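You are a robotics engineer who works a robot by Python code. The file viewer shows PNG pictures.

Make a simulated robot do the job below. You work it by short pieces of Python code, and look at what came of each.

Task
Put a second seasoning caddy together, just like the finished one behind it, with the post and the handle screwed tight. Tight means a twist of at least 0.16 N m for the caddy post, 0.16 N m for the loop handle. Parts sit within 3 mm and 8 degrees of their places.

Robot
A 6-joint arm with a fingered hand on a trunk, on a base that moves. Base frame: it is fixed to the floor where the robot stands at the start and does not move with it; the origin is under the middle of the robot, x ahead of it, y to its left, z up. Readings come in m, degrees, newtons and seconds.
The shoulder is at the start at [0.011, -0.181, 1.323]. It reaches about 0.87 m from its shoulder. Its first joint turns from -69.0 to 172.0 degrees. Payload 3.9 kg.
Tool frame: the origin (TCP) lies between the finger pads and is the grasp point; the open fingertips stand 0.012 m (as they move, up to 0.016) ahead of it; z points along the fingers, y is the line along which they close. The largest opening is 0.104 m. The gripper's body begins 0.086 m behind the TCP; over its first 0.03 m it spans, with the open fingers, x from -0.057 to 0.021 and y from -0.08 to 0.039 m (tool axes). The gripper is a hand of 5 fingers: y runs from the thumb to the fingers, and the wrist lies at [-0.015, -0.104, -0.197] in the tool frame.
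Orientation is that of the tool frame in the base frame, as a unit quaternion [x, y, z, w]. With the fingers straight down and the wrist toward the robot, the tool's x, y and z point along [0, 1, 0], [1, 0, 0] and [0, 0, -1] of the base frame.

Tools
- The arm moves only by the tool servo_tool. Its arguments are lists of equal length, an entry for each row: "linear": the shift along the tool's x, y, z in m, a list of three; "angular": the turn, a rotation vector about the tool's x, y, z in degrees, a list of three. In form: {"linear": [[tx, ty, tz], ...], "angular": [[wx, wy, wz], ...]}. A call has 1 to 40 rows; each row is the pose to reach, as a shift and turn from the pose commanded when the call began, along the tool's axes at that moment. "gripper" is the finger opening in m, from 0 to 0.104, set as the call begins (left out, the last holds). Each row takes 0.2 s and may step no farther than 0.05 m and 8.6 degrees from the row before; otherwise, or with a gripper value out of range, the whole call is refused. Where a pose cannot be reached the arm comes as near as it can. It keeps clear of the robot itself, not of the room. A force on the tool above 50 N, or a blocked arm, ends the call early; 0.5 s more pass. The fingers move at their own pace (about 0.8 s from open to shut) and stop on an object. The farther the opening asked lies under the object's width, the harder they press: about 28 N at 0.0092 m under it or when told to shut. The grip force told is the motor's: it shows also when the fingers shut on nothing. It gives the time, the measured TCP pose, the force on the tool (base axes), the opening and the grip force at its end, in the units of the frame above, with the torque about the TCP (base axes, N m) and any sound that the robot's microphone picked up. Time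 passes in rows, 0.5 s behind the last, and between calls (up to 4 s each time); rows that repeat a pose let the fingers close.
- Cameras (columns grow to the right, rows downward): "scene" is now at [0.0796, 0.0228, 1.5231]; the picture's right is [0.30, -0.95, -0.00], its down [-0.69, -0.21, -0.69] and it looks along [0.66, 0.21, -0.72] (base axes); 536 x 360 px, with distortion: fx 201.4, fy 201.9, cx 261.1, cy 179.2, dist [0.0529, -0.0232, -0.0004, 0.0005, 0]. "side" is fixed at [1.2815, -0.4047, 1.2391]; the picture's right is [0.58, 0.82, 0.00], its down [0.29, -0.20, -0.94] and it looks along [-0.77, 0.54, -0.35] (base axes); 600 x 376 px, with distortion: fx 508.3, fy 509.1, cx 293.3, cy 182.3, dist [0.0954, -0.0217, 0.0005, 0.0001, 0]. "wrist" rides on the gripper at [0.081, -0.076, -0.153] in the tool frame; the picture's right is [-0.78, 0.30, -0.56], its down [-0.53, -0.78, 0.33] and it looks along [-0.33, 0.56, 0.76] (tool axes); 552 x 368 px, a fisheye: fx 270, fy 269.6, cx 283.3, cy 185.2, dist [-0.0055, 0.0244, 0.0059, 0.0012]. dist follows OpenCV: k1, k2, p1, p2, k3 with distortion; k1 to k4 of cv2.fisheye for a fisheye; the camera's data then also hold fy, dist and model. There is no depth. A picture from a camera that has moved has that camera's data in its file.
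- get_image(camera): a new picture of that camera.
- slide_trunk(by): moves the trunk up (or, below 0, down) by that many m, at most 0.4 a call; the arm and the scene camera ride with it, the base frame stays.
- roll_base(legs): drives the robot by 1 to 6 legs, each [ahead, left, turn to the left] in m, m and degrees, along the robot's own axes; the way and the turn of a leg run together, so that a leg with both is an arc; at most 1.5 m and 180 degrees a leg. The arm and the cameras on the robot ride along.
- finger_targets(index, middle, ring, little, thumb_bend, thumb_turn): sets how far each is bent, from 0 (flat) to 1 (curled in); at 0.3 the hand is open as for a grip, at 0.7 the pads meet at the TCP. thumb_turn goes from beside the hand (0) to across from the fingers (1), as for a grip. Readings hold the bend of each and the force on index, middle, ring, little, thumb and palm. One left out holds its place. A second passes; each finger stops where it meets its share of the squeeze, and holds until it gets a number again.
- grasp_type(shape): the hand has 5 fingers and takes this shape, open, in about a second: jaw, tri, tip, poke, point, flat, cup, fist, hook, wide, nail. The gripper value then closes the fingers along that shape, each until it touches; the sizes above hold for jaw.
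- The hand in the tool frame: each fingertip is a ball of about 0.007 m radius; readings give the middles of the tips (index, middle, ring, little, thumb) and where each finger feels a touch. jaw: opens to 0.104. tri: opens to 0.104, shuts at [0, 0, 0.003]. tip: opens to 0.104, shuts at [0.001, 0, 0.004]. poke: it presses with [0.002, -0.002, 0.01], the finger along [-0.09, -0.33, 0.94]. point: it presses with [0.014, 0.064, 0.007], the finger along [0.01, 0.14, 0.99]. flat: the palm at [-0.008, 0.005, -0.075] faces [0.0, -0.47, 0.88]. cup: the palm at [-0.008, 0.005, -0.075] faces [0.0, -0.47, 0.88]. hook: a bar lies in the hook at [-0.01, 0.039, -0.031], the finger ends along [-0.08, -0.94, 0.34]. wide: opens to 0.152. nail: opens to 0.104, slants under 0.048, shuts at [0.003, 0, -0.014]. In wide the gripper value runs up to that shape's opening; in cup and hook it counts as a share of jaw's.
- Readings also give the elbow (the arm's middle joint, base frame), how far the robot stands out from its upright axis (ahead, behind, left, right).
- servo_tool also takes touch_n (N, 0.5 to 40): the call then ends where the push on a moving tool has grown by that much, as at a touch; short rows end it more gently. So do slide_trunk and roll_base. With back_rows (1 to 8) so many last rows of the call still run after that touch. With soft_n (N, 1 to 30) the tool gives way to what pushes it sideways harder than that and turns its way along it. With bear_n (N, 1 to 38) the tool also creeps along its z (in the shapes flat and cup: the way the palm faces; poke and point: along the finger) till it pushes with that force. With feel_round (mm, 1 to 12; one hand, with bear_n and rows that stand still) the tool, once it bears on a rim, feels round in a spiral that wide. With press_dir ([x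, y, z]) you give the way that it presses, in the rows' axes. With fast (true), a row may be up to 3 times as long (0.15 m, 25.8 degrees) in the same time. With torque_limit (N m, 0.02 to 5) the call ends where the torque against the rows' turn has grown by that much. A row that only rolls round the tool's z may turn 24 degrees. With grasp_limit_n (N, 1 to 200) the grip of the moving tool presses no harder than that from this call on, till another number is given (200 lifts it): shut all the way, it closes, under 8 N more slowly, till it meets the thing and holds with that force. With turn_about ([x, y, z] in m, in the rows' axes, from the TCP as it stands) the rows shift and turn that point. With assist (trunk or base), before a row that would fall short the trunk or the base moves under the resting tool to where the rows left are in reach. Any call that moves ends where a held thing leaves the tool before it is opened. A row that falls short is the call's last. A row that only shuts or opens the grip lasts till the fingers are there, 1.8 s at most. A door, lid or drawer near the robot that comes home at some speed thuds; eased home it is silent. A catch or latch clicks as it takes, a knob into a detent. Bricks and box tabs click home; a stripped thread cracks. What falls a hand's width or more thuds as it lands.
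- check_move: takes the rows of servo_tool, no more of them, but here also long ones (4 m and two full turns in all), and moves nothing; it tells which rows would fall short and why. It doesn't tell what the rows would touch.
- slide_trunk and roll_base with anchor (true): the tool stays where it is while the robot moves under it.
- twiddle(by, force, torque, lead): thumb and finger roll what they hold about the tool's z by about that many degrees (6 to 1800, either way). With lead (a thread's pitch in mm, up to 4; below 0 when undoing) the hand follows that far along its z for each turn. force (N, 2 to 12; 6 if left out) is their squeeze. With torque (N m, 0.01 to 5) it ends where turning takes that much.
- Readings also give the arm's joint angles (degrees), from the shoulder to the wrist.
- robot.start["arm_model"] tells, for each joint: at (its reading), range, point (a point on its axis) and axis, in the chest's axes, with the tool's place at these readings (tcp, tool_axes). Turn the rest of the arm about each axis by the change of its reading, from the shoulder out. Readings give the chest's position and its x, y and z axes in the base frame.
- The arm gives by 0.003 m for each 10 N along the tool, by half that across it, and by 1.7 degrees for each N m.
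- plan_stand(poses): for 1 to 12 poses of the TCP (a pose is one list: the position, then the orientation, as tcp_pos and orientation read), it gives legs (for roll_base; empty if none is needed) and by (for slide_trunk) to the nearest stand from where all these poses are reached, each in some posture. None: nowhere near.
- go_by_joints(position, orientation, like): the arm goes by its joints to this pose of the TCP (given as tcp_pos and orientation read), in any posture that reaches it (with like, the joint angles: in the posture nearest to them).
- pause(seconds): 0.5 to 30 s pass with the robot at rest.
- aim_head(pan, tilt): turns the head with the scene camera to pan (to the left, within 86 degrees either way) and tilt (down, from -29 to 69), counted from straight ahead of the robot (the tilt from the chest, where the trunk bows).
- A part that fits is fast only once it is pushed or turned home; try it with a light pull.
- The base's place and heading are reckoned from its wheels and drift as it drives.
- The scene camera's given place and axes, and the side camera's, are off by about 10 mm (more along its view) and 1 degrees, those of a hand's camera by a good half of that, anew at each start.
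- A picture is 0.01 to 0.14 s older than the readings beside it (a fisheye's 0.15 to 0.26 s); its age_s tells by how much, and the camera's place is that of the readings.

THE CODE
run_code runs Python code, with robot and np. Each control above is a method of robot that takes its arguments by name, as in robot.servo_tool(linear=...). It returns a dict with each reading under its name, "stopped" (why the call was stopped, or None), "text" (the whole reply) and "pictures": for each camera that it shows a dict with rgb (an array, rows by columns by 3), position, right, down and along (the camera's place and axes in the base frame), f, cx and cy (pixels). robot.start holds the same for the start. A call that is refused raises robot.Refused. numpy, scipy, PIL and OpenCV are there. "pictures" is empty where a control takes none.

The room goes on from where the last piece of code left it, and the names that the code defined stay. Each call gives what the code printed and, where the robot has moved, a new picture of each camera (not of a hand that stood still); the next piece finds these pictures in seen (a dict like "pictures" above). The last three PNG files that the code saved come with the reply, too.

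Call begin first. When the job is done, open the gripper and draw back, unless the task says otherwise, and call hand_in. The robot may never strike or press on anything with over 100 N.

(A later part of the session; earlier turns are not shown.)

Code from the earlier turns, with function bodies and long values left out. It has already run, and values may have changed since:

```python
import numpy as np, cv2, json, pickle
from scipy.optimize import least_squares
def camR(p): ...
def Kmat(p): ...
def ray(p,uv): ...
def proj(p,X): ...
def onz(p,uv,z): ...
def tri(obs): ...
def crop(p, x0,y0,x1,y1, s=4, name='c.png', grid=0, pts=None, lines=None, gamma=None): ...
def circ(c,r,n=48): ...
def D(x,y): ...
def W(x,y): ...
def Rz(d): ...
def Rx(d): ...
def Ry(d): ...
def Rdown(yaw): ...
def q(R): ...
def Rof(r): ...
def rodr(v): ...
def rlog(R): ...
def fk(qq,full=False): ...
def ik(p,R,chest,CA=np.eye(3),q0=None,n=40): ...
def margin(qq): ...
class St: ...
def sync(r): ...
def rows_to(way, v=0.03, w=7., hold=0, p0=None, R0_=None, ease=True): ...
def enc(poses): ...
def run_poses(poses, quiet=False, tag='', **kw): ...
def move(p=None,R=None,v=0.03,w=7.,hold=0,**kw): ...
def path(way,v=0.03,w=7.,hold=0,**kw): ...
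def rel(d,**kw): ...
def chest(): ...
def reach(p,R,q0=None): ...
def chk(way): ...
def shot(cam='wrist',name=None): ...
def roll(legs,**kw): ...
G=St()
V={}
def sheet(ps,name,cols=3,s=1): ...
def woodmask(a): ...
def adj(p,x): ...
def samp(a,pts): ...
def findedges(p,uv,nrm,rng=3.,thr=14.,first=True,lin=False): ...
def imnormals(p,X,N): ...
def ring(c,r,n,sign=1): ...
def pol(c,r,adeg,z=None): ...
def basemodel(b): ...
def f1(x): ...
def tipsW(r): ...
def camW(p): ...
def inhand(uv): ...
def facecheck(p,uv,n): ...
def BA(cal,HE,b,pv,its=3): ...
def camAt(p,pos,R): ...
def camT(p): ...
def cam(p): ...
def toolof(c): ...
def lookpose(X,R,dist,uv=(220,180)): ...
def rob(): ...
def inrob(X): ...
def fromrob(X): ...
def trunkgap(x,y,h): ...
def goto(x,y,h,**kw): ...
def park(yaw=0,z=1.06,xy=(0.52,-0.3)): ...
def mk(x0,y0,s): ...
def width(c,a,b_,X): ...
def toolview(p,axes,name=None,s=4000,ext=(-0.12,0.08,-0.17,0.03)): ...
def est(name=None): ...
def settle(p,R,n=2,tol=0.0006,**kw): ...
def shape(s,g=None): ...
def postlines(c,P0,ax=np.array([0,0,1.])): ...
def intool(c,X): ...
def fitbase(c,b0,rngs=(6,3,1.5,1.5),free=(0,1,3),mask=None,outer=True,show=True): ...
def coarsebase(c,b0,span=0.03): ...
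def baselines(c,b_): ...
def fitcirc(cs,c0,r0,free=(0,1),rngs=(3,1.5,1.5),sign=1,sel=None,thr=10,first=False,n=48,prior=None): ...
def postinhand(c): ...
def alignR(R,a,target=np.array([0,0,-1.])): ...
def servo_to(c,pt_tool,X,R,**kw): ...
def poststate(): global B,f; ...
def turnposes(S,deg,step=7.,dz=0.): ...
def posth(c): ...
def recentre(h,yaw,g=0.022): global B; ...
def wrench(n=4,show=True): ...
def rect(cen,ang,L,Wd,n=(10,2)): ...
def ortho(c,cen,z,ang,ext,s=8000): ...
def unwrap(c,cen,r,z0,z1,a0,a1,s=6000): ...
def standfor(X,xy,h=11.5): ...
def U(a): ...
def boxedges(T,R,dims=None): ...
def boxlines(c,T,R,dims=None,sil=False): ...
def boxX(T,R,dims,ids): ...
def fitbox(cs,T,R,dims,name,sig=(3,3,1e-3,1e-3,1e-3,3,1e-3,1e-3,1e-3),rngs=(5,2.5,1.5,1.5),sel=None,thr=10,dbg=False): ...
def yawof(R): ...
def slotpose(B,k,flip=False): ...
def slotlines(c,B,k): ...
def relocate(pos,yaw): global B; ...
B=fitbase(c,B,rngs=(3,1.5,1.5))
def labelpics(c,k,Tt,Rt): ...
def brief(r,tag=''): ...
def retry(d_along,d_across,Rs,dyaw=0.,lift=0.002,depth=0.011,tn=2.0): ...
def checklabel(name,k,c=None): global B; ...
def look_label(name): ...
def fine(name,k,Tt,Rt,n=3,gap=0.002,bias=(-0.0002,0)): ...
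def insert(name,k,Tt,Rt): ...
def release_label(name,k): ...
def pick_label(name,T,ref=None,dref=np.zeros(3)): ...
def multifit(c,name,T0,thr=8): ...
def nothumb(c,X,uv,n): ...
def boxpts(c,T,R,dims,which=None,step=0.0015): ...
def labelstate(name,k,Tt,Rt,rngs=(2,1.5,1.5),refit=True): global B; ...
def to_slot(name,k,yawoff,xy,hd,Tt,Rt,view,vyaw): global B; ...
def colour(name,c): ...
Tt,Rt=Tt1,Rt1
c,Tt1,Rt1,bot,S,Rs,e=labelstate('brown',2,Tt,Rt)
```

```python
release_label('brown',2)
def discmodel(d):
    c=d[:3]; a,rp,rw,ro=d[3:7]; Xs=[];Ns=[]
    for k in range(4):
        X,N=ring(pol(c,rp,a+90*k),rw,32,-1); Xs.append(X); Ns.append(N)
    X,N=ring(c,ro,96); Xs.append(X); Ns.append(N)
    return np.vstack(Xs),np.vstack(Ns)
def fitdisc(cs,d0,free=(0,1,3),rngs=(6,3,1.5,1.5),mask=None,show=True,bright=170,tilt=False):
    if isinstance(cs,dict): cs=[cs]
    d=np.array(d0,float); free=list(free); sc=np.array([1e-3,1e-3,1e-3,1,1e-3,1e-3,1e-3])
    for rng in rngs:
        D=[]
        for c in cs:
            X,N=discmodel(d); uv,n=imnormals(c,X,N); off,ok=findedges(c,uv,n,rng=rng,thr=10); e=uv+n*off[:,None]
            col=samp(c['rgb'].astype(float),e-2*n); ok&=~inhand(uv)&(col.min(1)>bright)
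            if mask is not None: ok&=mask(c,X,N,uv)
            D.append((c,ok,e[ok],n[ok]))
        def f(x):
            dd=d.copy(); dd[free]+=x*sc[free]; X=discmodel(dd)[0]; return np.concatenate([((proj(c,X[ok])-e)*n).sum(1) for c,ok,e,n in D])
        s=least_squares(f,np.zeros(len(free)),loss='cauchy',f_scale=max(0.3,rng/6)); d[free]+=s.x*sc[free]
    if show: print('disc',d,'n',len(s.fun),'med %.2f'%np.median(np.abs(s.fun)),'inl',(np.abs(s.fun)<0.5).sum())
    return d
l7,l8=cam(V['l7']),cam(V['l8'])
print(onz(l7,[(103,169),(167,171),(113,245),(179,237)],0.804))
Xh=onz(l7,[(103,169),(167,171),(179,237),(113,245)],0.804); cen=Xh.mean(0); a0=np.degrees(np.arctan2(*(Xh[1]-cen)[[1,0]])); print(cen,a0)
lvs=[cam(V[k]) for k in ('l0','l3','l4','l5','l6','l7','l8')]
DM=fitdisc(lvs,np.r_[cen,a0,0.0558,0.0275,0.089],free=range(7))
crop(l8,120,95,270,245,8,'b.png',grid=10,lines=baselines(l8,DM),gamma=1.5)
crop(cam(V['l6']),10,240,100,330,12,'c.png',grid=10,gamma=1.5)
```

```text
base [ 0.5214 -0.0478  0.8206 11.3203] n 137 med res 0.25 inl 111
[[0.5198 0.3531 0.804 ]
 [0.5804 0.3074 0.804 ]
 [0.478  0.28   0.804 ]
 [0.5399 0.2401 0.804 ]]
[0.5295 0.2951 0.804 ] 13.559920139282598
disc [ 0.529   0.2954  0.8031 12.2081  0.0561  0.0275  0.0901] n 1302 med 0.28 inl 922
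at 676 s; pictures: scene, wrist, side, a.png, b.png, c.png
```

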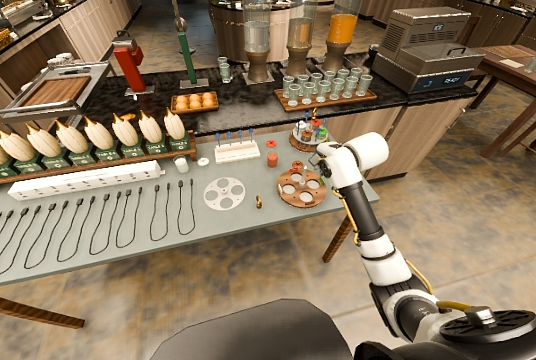

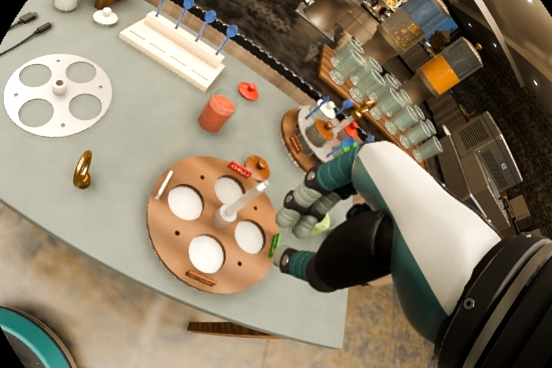

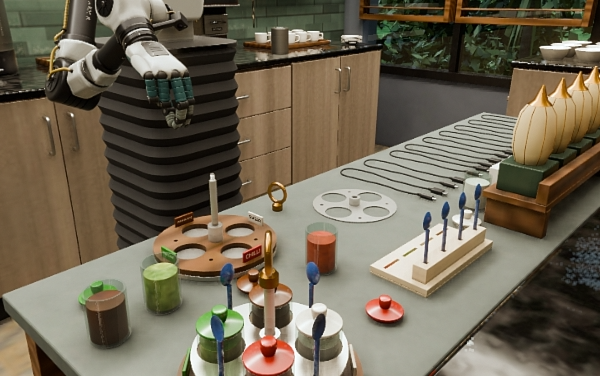

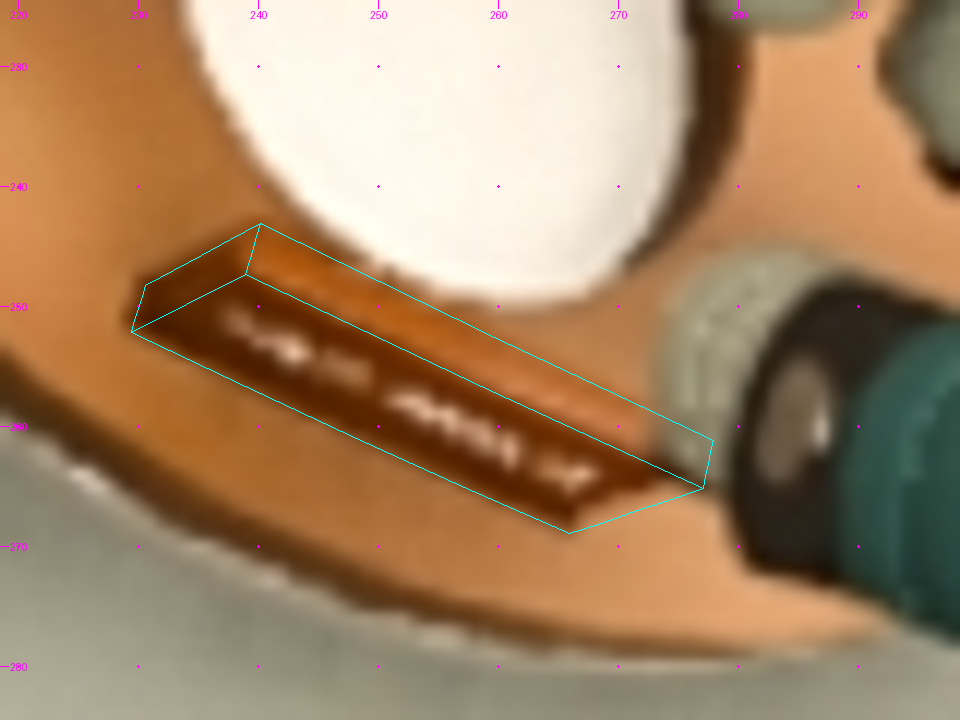

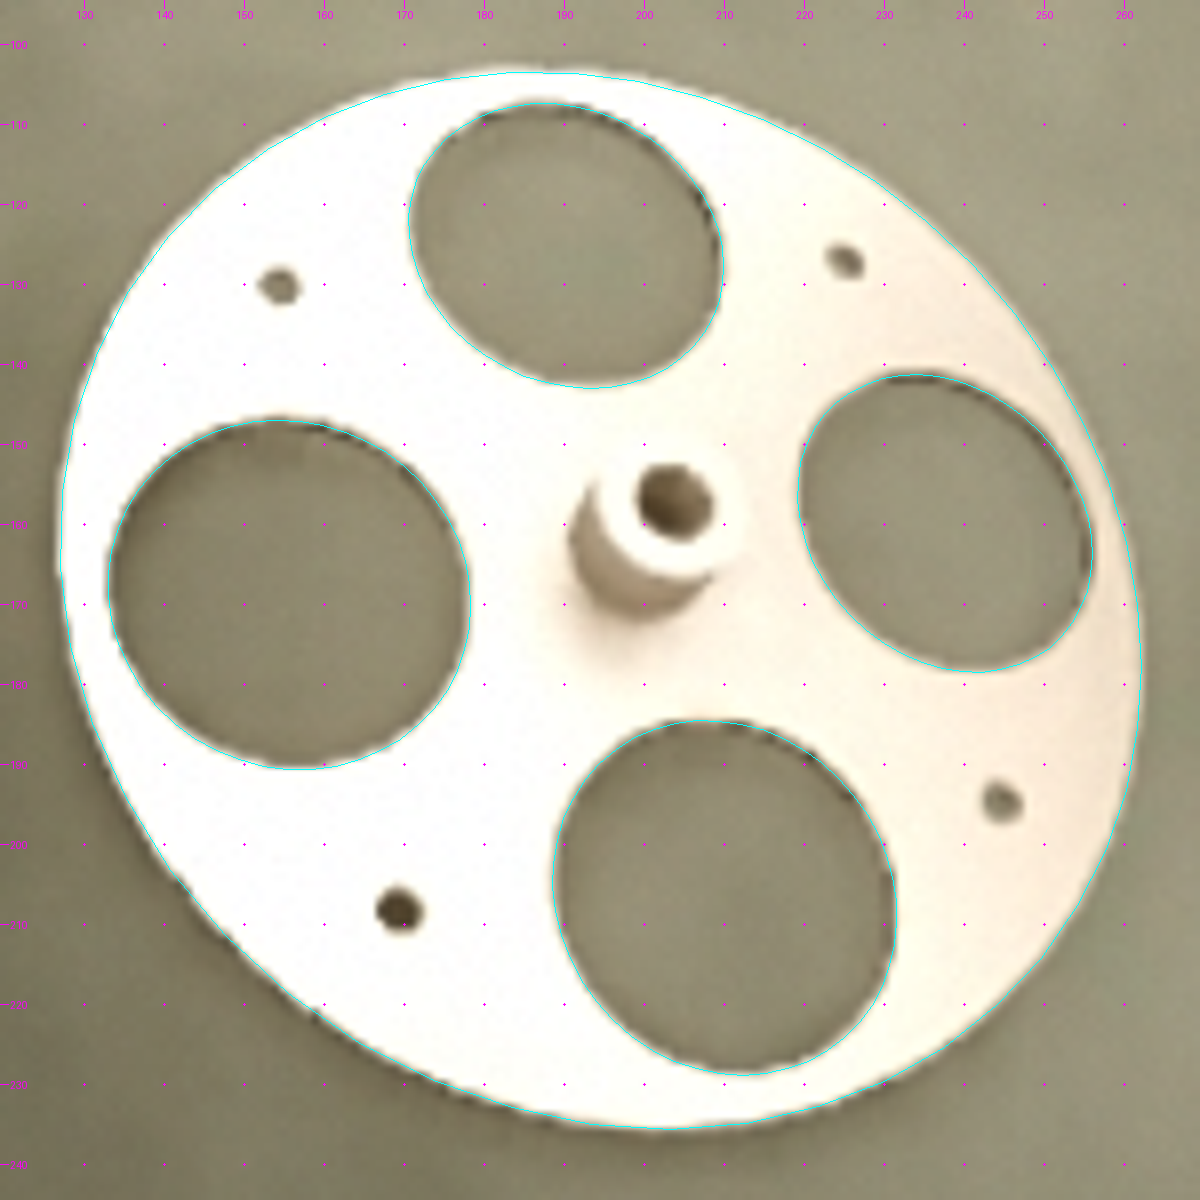

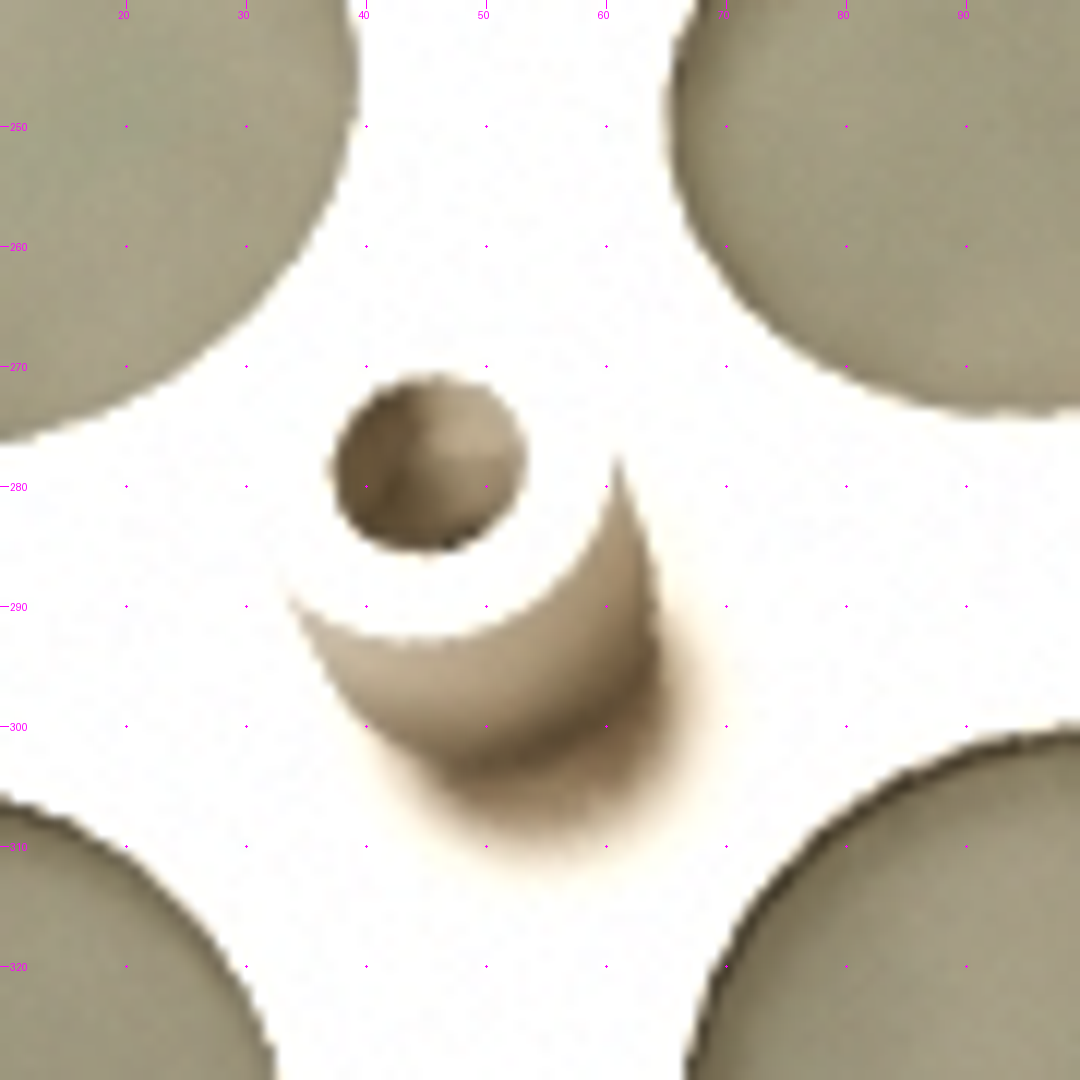

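```python
hb,i1=fitcirc(lvs[3:],DM[:3]+[0,0,0.018],0.0062,free=(0,1,2,3),sign=-1,rngs=(3,2,1.5),first=True); print('bore',hb,i1)
print('hub',fitcirc(lvs[3:],hb[:3],0.012,free=(3,),rngs=(2,1.5),thr=25))
park(z=1.03,xy=(0.53,-0.3))
DC=DM[:3]+[-0.008,-0.003,0]
goto(*standfor(DC,(0.52,-0.26)))
shape('tri',0.04)
TILT=22
Rt_=Rdown(20)@Ry(TILT)
move(DC+[0.0,-0.04,0.12],Rt_,v=0.02,hold=4)
c=est(); Dd=fitdisc(c,np.r_[DC,DM[3:]],rngs=(10,6,3,1.5,1.5))
crop(c,100,100,380,368,4,'a.png',lines=baselines(c,Dd))
```

```text
bore [0.5293 0.2955 0.8193 0.0062] (192, 174, 0.21)
hub (array([0.5293, 0.2955, 0.8193, 0.0123]), (67, 56, 0.26))
 t677 p [ 0.4652 -0.0286  1.029 ] yaw11.3 F [0.3, -0.4, -0.2] w 0.011 ff [0.0, 0.1, 0.0, 0.0, 0.0, 0.0]  
roll t680 p [0.544  0.2606 1.0281] yaw11.3 F [0.2, -0.8, -0.2] w 0.011 ff [0.0, 0.1, 0.0, 0.0, 0.0, 0.0]  
  base [-0.0366, 0.4429, 11.7] q [25.8, 14.4, 0.0, 106.3, 13.9, -94.4, 4.1]
 t685 p [0.5222 0.251  0.924 ] yaw19.7 F [-0.2, -1.1, -0.8] w 0.0401 ff [0.1, 0.0, 0.1, 0.1, 0.0, 0.0]   | mean force: [-0.06, 0.45, 0.0]
disc [ 0.5189  0.2932  0.8031 12.5617  0.0561  0.0275  0.0901] n 179 med 0.21 inl 168
at 685 s; pictures: scene, wrist, side, a.png
```

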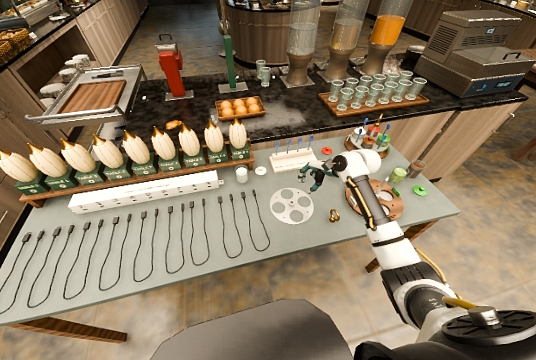

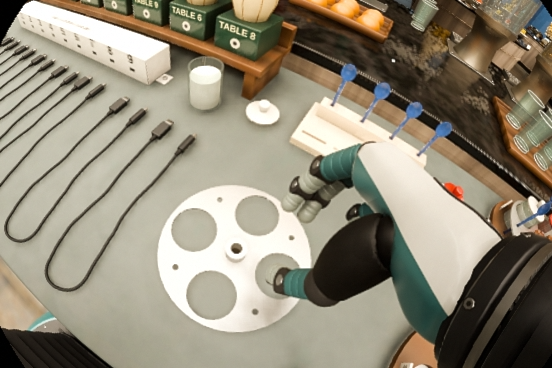

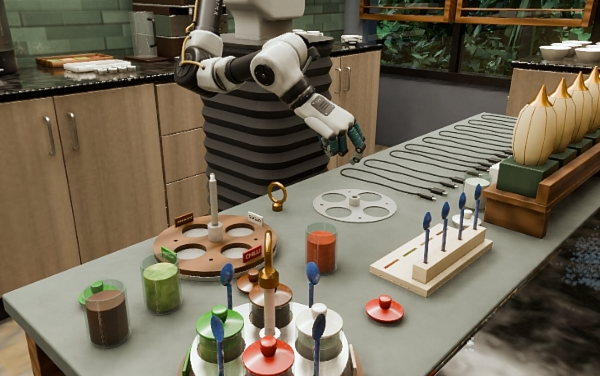

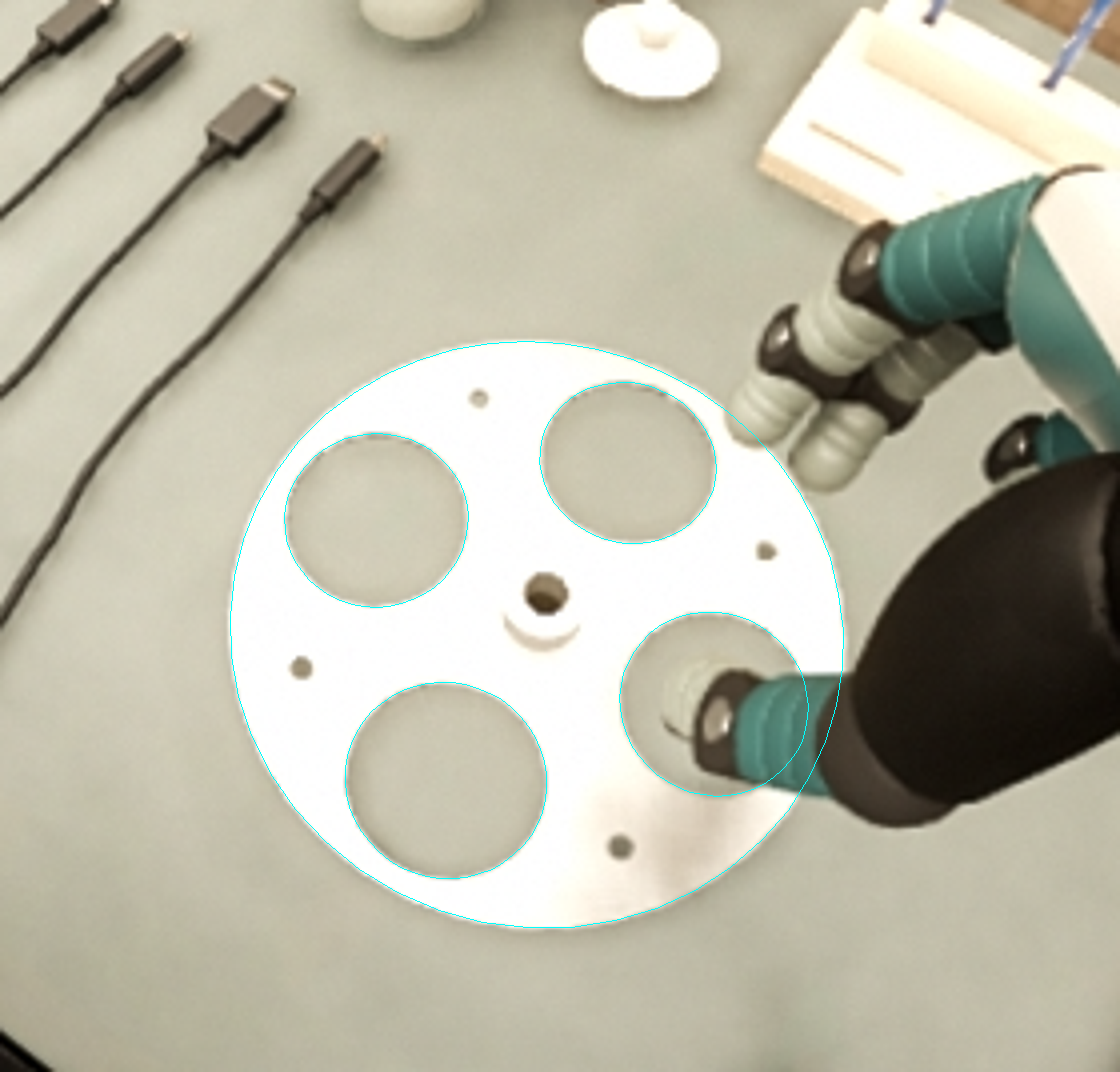

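```python
shape('tip',0.036)
Rt_=Rdown(12.5+5)@Ry(25); ptD=np.array([0.0004,-0.0005,0.0035])
c=est(); Dd=fitdisc(c,Dd,rngs=(3,1.5,1.5))
servo_to(c,ptD,Dd[:3]+[0,0,0.04],Rt_,v=0.015,hold=4)
c=est(); Dd=fitdisc(c,Dd,rngs=(3,1.5,1.5),bright=130)
servo_to(c,ptD,Dd[:3]+[0,0,0.016],Rt_,v=0.004,hold=4,touch_n=2.5)
c=est(); Dd=fitdisc(c,Dd,rngs=(3,1.5,1.5),bright=130); print(intool(c,Dd[:3]+[0,0,0.016])*1000)
r=servo_to(c,ptD,Dd[:3]+[0,0,0.0105],Rt_,v=0.002,hold=4,touch_n=2.5,quiet=False)
c=est(); Dd=fitdisc(c,Dd,rngs=(3,1.5,1.5),bright=130); print(intool(c,Dd[:3]+[0,0,0.0105])*1000)
crop(c,230,190,350,300,9,'a.png',grid=10,lines=baselines(c,Dd)+[proj(c,circ(Dd[:3]+[0,0,0.0162],0.0062)),proj(c,circ(Dd[:3]+[0,0,0.0162],0.012))])
s=shot('side'); crop(s,290,140,410,230,8,'b.png',grid=10)
```

```text
disc [ 0.5189  0.2935  0.8031 12.516   0.0561  0.0275  0.0901] n 180 med 0.19 inl 174
disc [ 0.5187  0.2943  0.8031 12.536   0.0561  0.0275  0.0901] n 136 med 0.18 inl 120
disc [ 0.5179  0.2934  0.8031 12.6055  0.0561  0.0275  0.0901] n 130 med 0.15 inl 122
[ 0.8056 -1.1574  3.9511]
 t694 p [0.5186 0.2921 0.8169] yaw17.3 F [-0.1, 0.7, 0.6] w 0.0363 ff [0.0, 0.0, 0.0, 0.0, 0.0, 0.0]   | mean force: [0.06, 0.24, -0.38]
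disc [ 0.5178  0.2935  0.8031 12.5317  0.0561  0.0275  0.0901] n 129 med 0.15 inl 124
[-0.142   0.0948  3.4697]
at 694 s; pictures: scene, wrist, side, a.png, b.png
```

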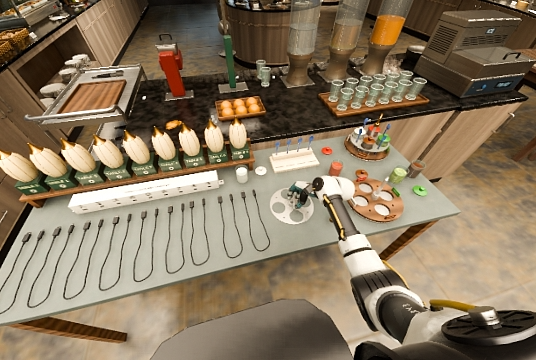

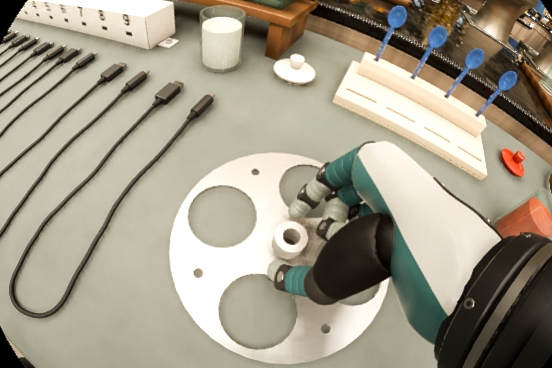

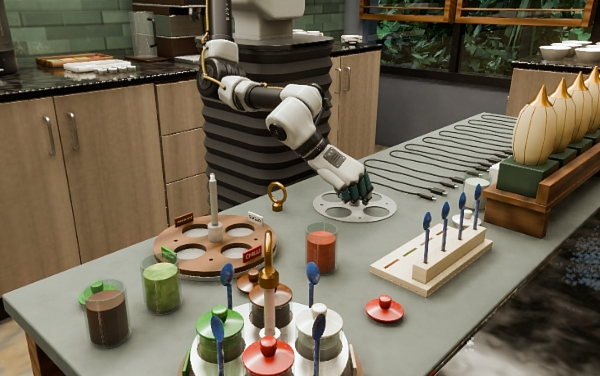

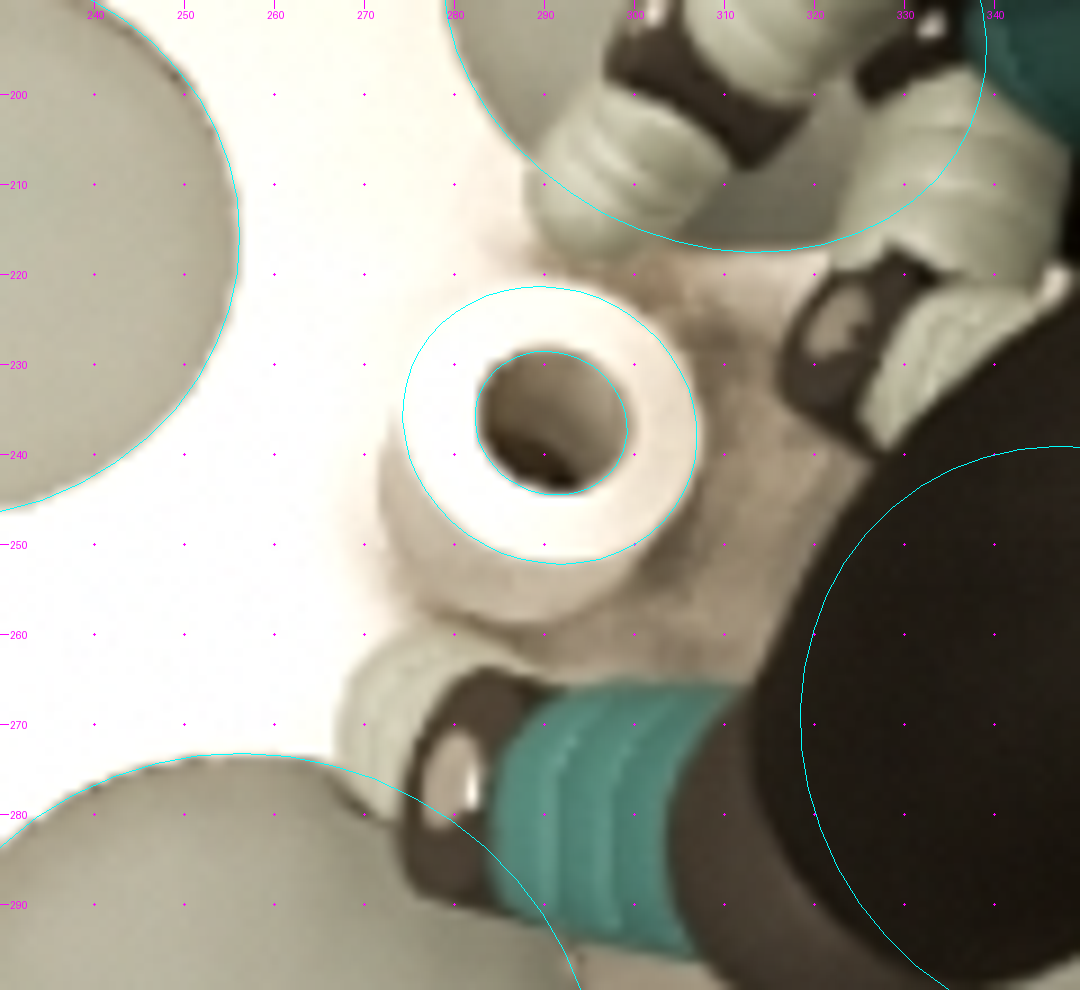

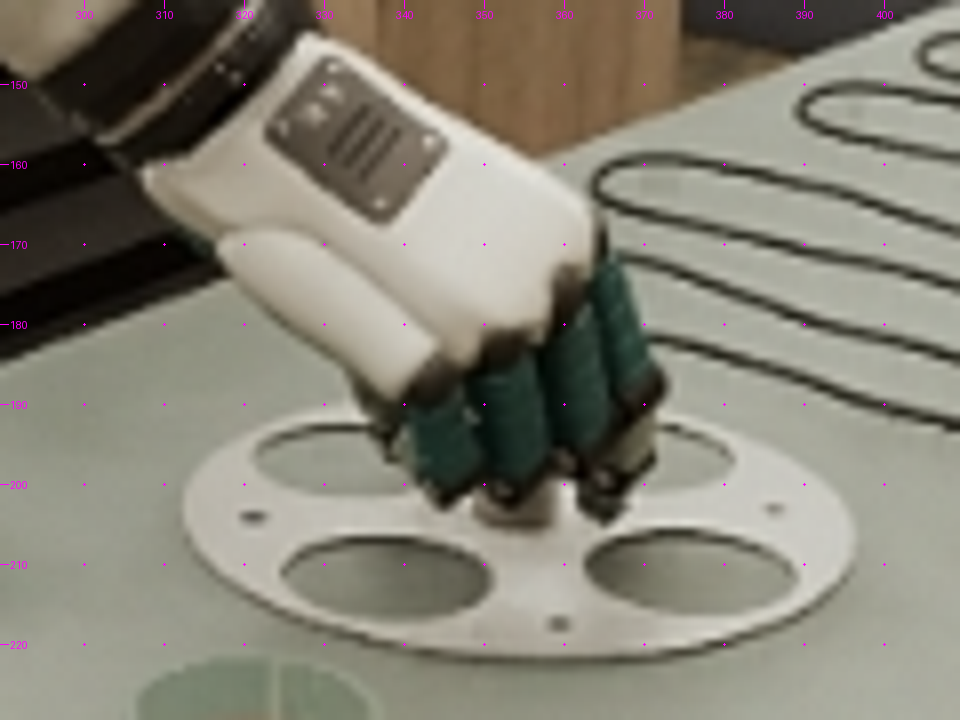

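```python
def discX(T,R):
    X,N=discmodel(np.r_[0,0,0,0,DM[4:]]); Xb,Nb=ring([0,0,0.0162],0.0062,24,-1)
    X=np.vstack([X,Xb]); N=np.vstack([N,Nb]); return T+X@R.T,N@R.T
def fitdisc6(c,T,R,rngs=(4,2.5,1.5,1.5),bright=120,sig=(2,2,2,5,5,5),mask=None):
    sig=np.array(sig,float); x=np.zeros(6); ap=lambda x:(T+R@x[:3]/1000,R@rodr(np.radians(x[3:])))
    for rng in rngs:
        T1,R1=ap(x); X,N=discX(T1,R1); uv=proj(c,X); tt=proj(c,X+1e-4*np.cross(R1[:,2],N))-uv; nn=proj(c,X+1e-4*N)-uv
        n=np.c_[tt[:,1],-tt[:,0]]; n/=np.linalg.norm(n,axis=1,keepdims=True); n*=np.sign((n*nn).sum(1))[:,None]
        off,ok=findedges(c,uv,n,rng=rng,thr=10); e=uv+n*off[:,None]; col=samp(c['rgb'].astype(float),e-2*n)
        hand=inhand(uv); hand[-24:]=False
        ok&=~hand&(col.min(1)>bright)&(col[:,0]-col[:,2]<45)
        if mask is not None: ok&=mask(uv)
        def f(y):
            rr=((proj(c,discX(*ap(y*sig))[0][ok])-e[ok])*n[ok]).sum(1)/max(0.3,rng/6); return np.r_[np.sign(rr)*np.sqrt(np.log1p(rr**2)),y]
        s=least_squares(f,x/sig); x=s.x*sig
    return ap(x)+((int(ok.sum()),int((np.abs(s.fun[:-6])<1).sum())),)
def disclines(c,T,R):
    X,_=discX(T,R); segs=[X[32*k:32*k+32] for k in range(4)]+[X[128:224],X[224:]]
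    return [proj(c,np.vstack([s_,s_[:1]])) for s_ in segs]
def tiltof(R): return np.degrees(R[:2,2]).round(2)
r=move(gripper=0.0,grasp_limit_n=7,hold=8); print(r.get('touch'))
r=move(gripper=0.0,grasp_limit_n=14,hold=3)
c=est(); Td,Rd,info=fitdisc6(c,Dd[:3],Rz(Dd[3])); print(Td,tiltof(Rd),info)
Tdt=intool(c,Td); Rdt=c['tR'].T@Rd
r=rel([0,0,0.03],v=0.003,hold=5); print(r.get('touch'))
c=est(); Tdt,Rdt,info=fitdisc6(camT(c),Tdt,Rdt); print(Tdt*1000,tiltof(c['tR']@Rdt),info)
crop(c,150,130,400,368,5,'a.png',lines=disclines(camT(c),Tdt,Rdt))
```

```text
t697 p [0.5185 0.2921 0.8166] yaw17.3 F [-0.6, 0.7, 0.4] w 0.0217 ff [4.2, 0.0, 0.0, 0.1, 4.5, 0.1]   | mean force: [-0.33, 0.33, 0.21]
[[-0.0007, 0.0123, 0.0027], None, None, None, [0.0007, -0.0117, 0.0025]]
 t698 p [0.5184 0.2921 0.8169] yaw17.4 F [-0.3, 1.4, -0.9] w 0.0184 ff [12.1, 0.1, 0.0, 0.1, 12.4, 0.0]   | mean force: [-0.71, 0.27, -0.25]
[0.5182 0.2928 0.8036] [0.33 0.06] (154, 140)
 t701 p [0.5189 0.292  0.8467] yaw17.3 F [-0.7, -0.1, -3.3] w 0.0193 ff [11.8, 0.1, 0.0, 0.0, 12.3, 0.0]   | mean force: [-0.08, -0.11, -3.63]
[[-0.0006, 0.0113, 0.0032], None, None, None, [-0.0006, -0.0108, 0.0025]]
[-5.2667  0.4034 12.8048] [-0.04 -0.99] (153, 133)
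at 701 s; pictures: scene, wrist, side, a.png
```

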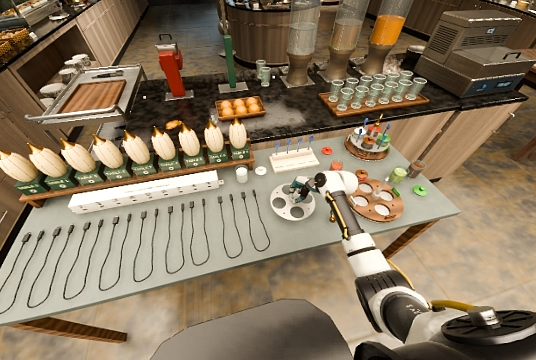

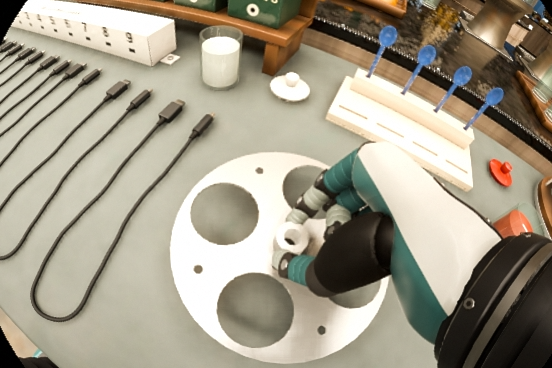

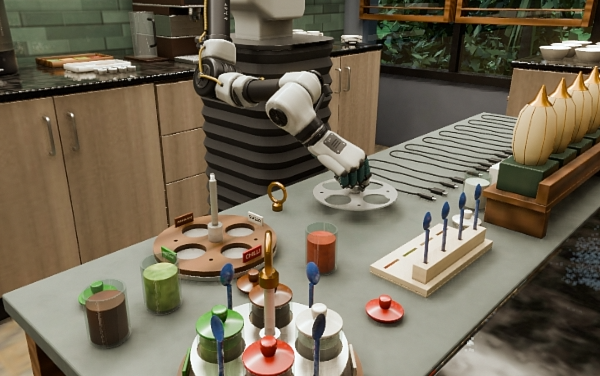

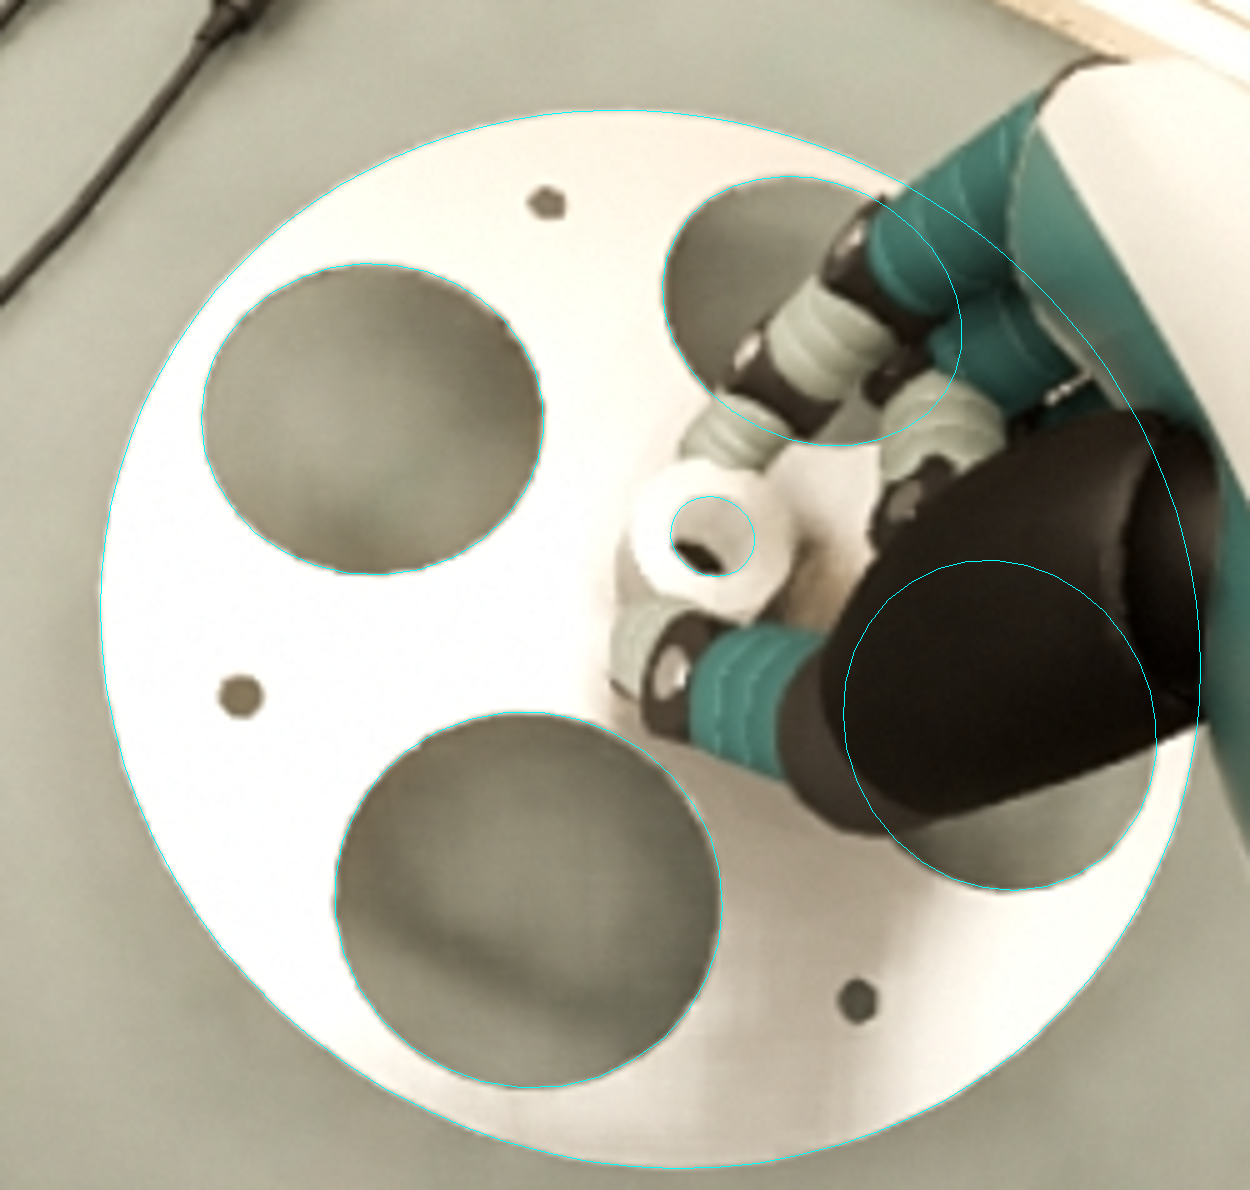

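```python
def discmask(c,Tdt,Rdt):
    """returns a test: True where a world point is not hidden by the held disc"""
    T=c['tp']+c['tR']@Tdt; R=c['tR']@Rdt
    def m(X,uv):
        o=(c['position']-T)@R; d=(X-T)@R-o; t=-o[2]/d[:,2]; Q=o+d*t[:,None]; r_=np.hypot(Q[:,0],Q[:,1])
        inh=np.min([np.hypot(Q[:,0]-0.056*np.cos(a),Q[:,1]-0.056*np.sin(a)) for a in np.arange(4)*np.pi/2],0)<0.0275-0.004
        return (t>1)|(r_>0.094)|inh
    return m
rel([0,0,1.01-G.p[2]],v=0.012,quiet=True)
goto(*standfor(B,(0.52,-0.26)))
move(B[:3]+[0.0,-0.14,0.19],Rt_,v=0.015,hold=5)
c=est(); Tdt,Rdt,info=fitdisc6(camT(c),Tdt,Rdt); print(Tdt*1000,tiltof(c['tR']@Rdt),info)
m=discmask(c,Tdt,Rdt)
B=fitbase(c,coarsebase(c,B,0.016),mask=m)
crop(c,40,60,400,368,3.5,'a.png',lines=disclines(camT(c),Tdt,Rdt)+baselines(c,B)+[proj(c,circ(B[:3]+[0,0,0.126],0.003))])
```

```text
roll t708 p [ 0.5166 -0.0581  1.0122] yaw17.3 F [0.9, 0.1, -3.8] w 0.0187 ff [11.6, 0.0, 0.0, 0.1, 12.0, 0.0]  
  base [-0.0403, 0.0945, 11.7] q [18.6, 28.1, 0.0, 107.3, 49.6, -83.0, 16.7]
 t710 p [ 0.5185 -0.1894  1.0087] yaw17.3 F [0.3, 0.0, -4.1] w 0.0187 ff [11.4, 0.1, 0.0, 0.0, 11.8, 0.1]   | mean force: [0.1, -0.27, -3.63]
[-4.8531  0.6646 13.0737] [ 3.19 -2.03] (139, 113)
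base [ 0.5249 -0.0481  0.8206 11.6492] n 117 med res 0.16 inl 104
at 710 s; pictures: scene, wrist, side, a.png
```

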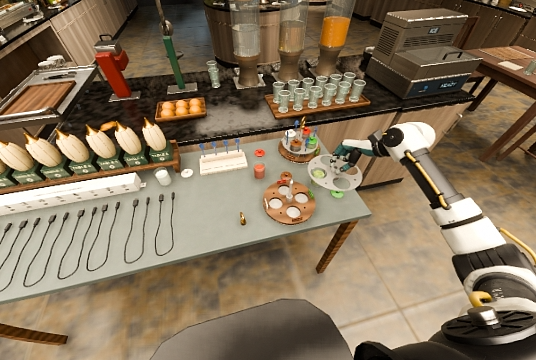

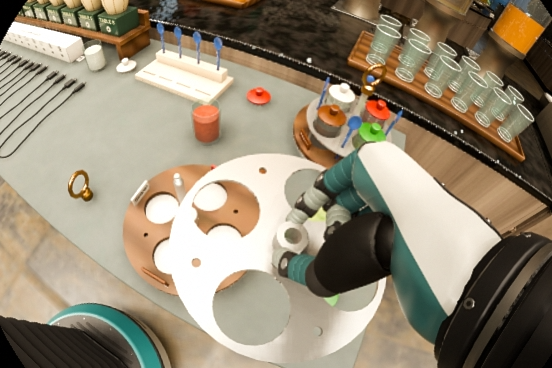

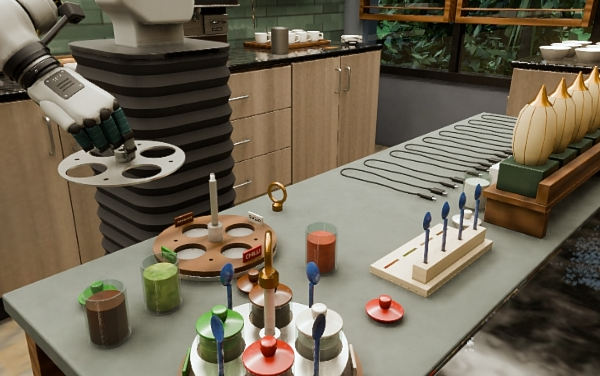

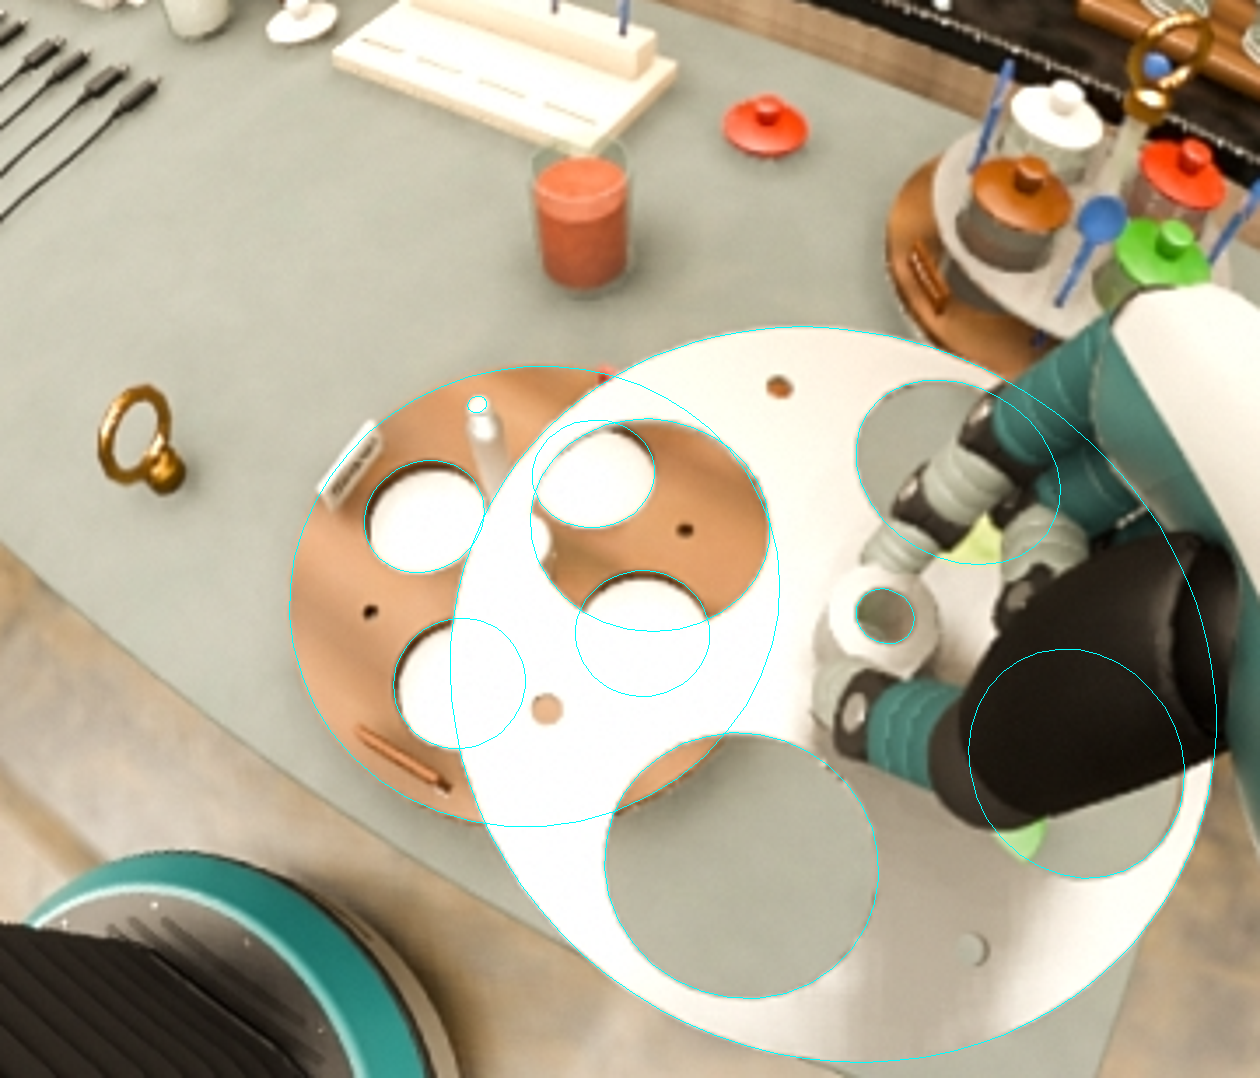

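```python
def discstate(fitb=True):
    global B,Tdt,Rdt
    c=est(); Tdt,Rdt,info=fitdisc6(camT(c),Tdt,Rdt,rngs=(3,1.5,1.5))
    if fitb: B=fitbase(c,B,rngs=(3,1.5,1.5),mask=discmask(c,Tdt,Rdt),free=(0,1,3))
    T=c['tp']+c['tR']@Tdt; R=c['tR']@Rdt
    print('disc-axis mm',((T-B[:3])*1000).round(1),'tilt',tiltof(R),'dyaw %.2f'%(np.degrees(np.arctan2(R[1,0],R[0,0]))-B[3]),info,'inhand',(Tdt*1000).round(1))
    return c
def discto(c,h,**kw): return servo_to(c,Tdt,B[:3]+[0,0,h],Rz(B[3])@Rdt.T,**kw)
r=move(gripper=0.0,grasp_limit_n=18,hold=1,quiet=True)
discto(c,0.16,v=0.012,w=2,hold=5)
c=discstate()
discto(c,0.135,v=0.005,w=1.5,hold=5,touch_n=3)
c=discstate()
crop(c,130,130,400,368,4.5,'a.png',lines=disclines(camT(c),Tdt,Rdt)+baselines(c,B)+[proj(c,circ(B[:3]+[0,0,0.126],0.003))])
s=shot('side'); crop(s,150,110,280,240,8,'b.png',grid=10)
```

```text
!! err 0.1431 5.9
base [ 0.5255 -0.0483  0.8206 11.5005] n 112 med res 0.18 inl 99
disc-axis mm [  -4.5 -139.9  174.5] tilt [ 1.4  -1.29] dyaw -1.87 (21, 12) inhand [-5.4  2.9 14. ]
base [ 0.5256 -0.048   0.8206 12.8439] n 49 med res 0.19 inl 40
disc-axis mm [  0.9   0.6 135.4] tilt [-4.57 -0.85] dyaw -1.05 (14, 11) inhand [-4.6  3.5 14.6]
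at 719 s; pictures: scene, wrist, side, a.png, b.png
```

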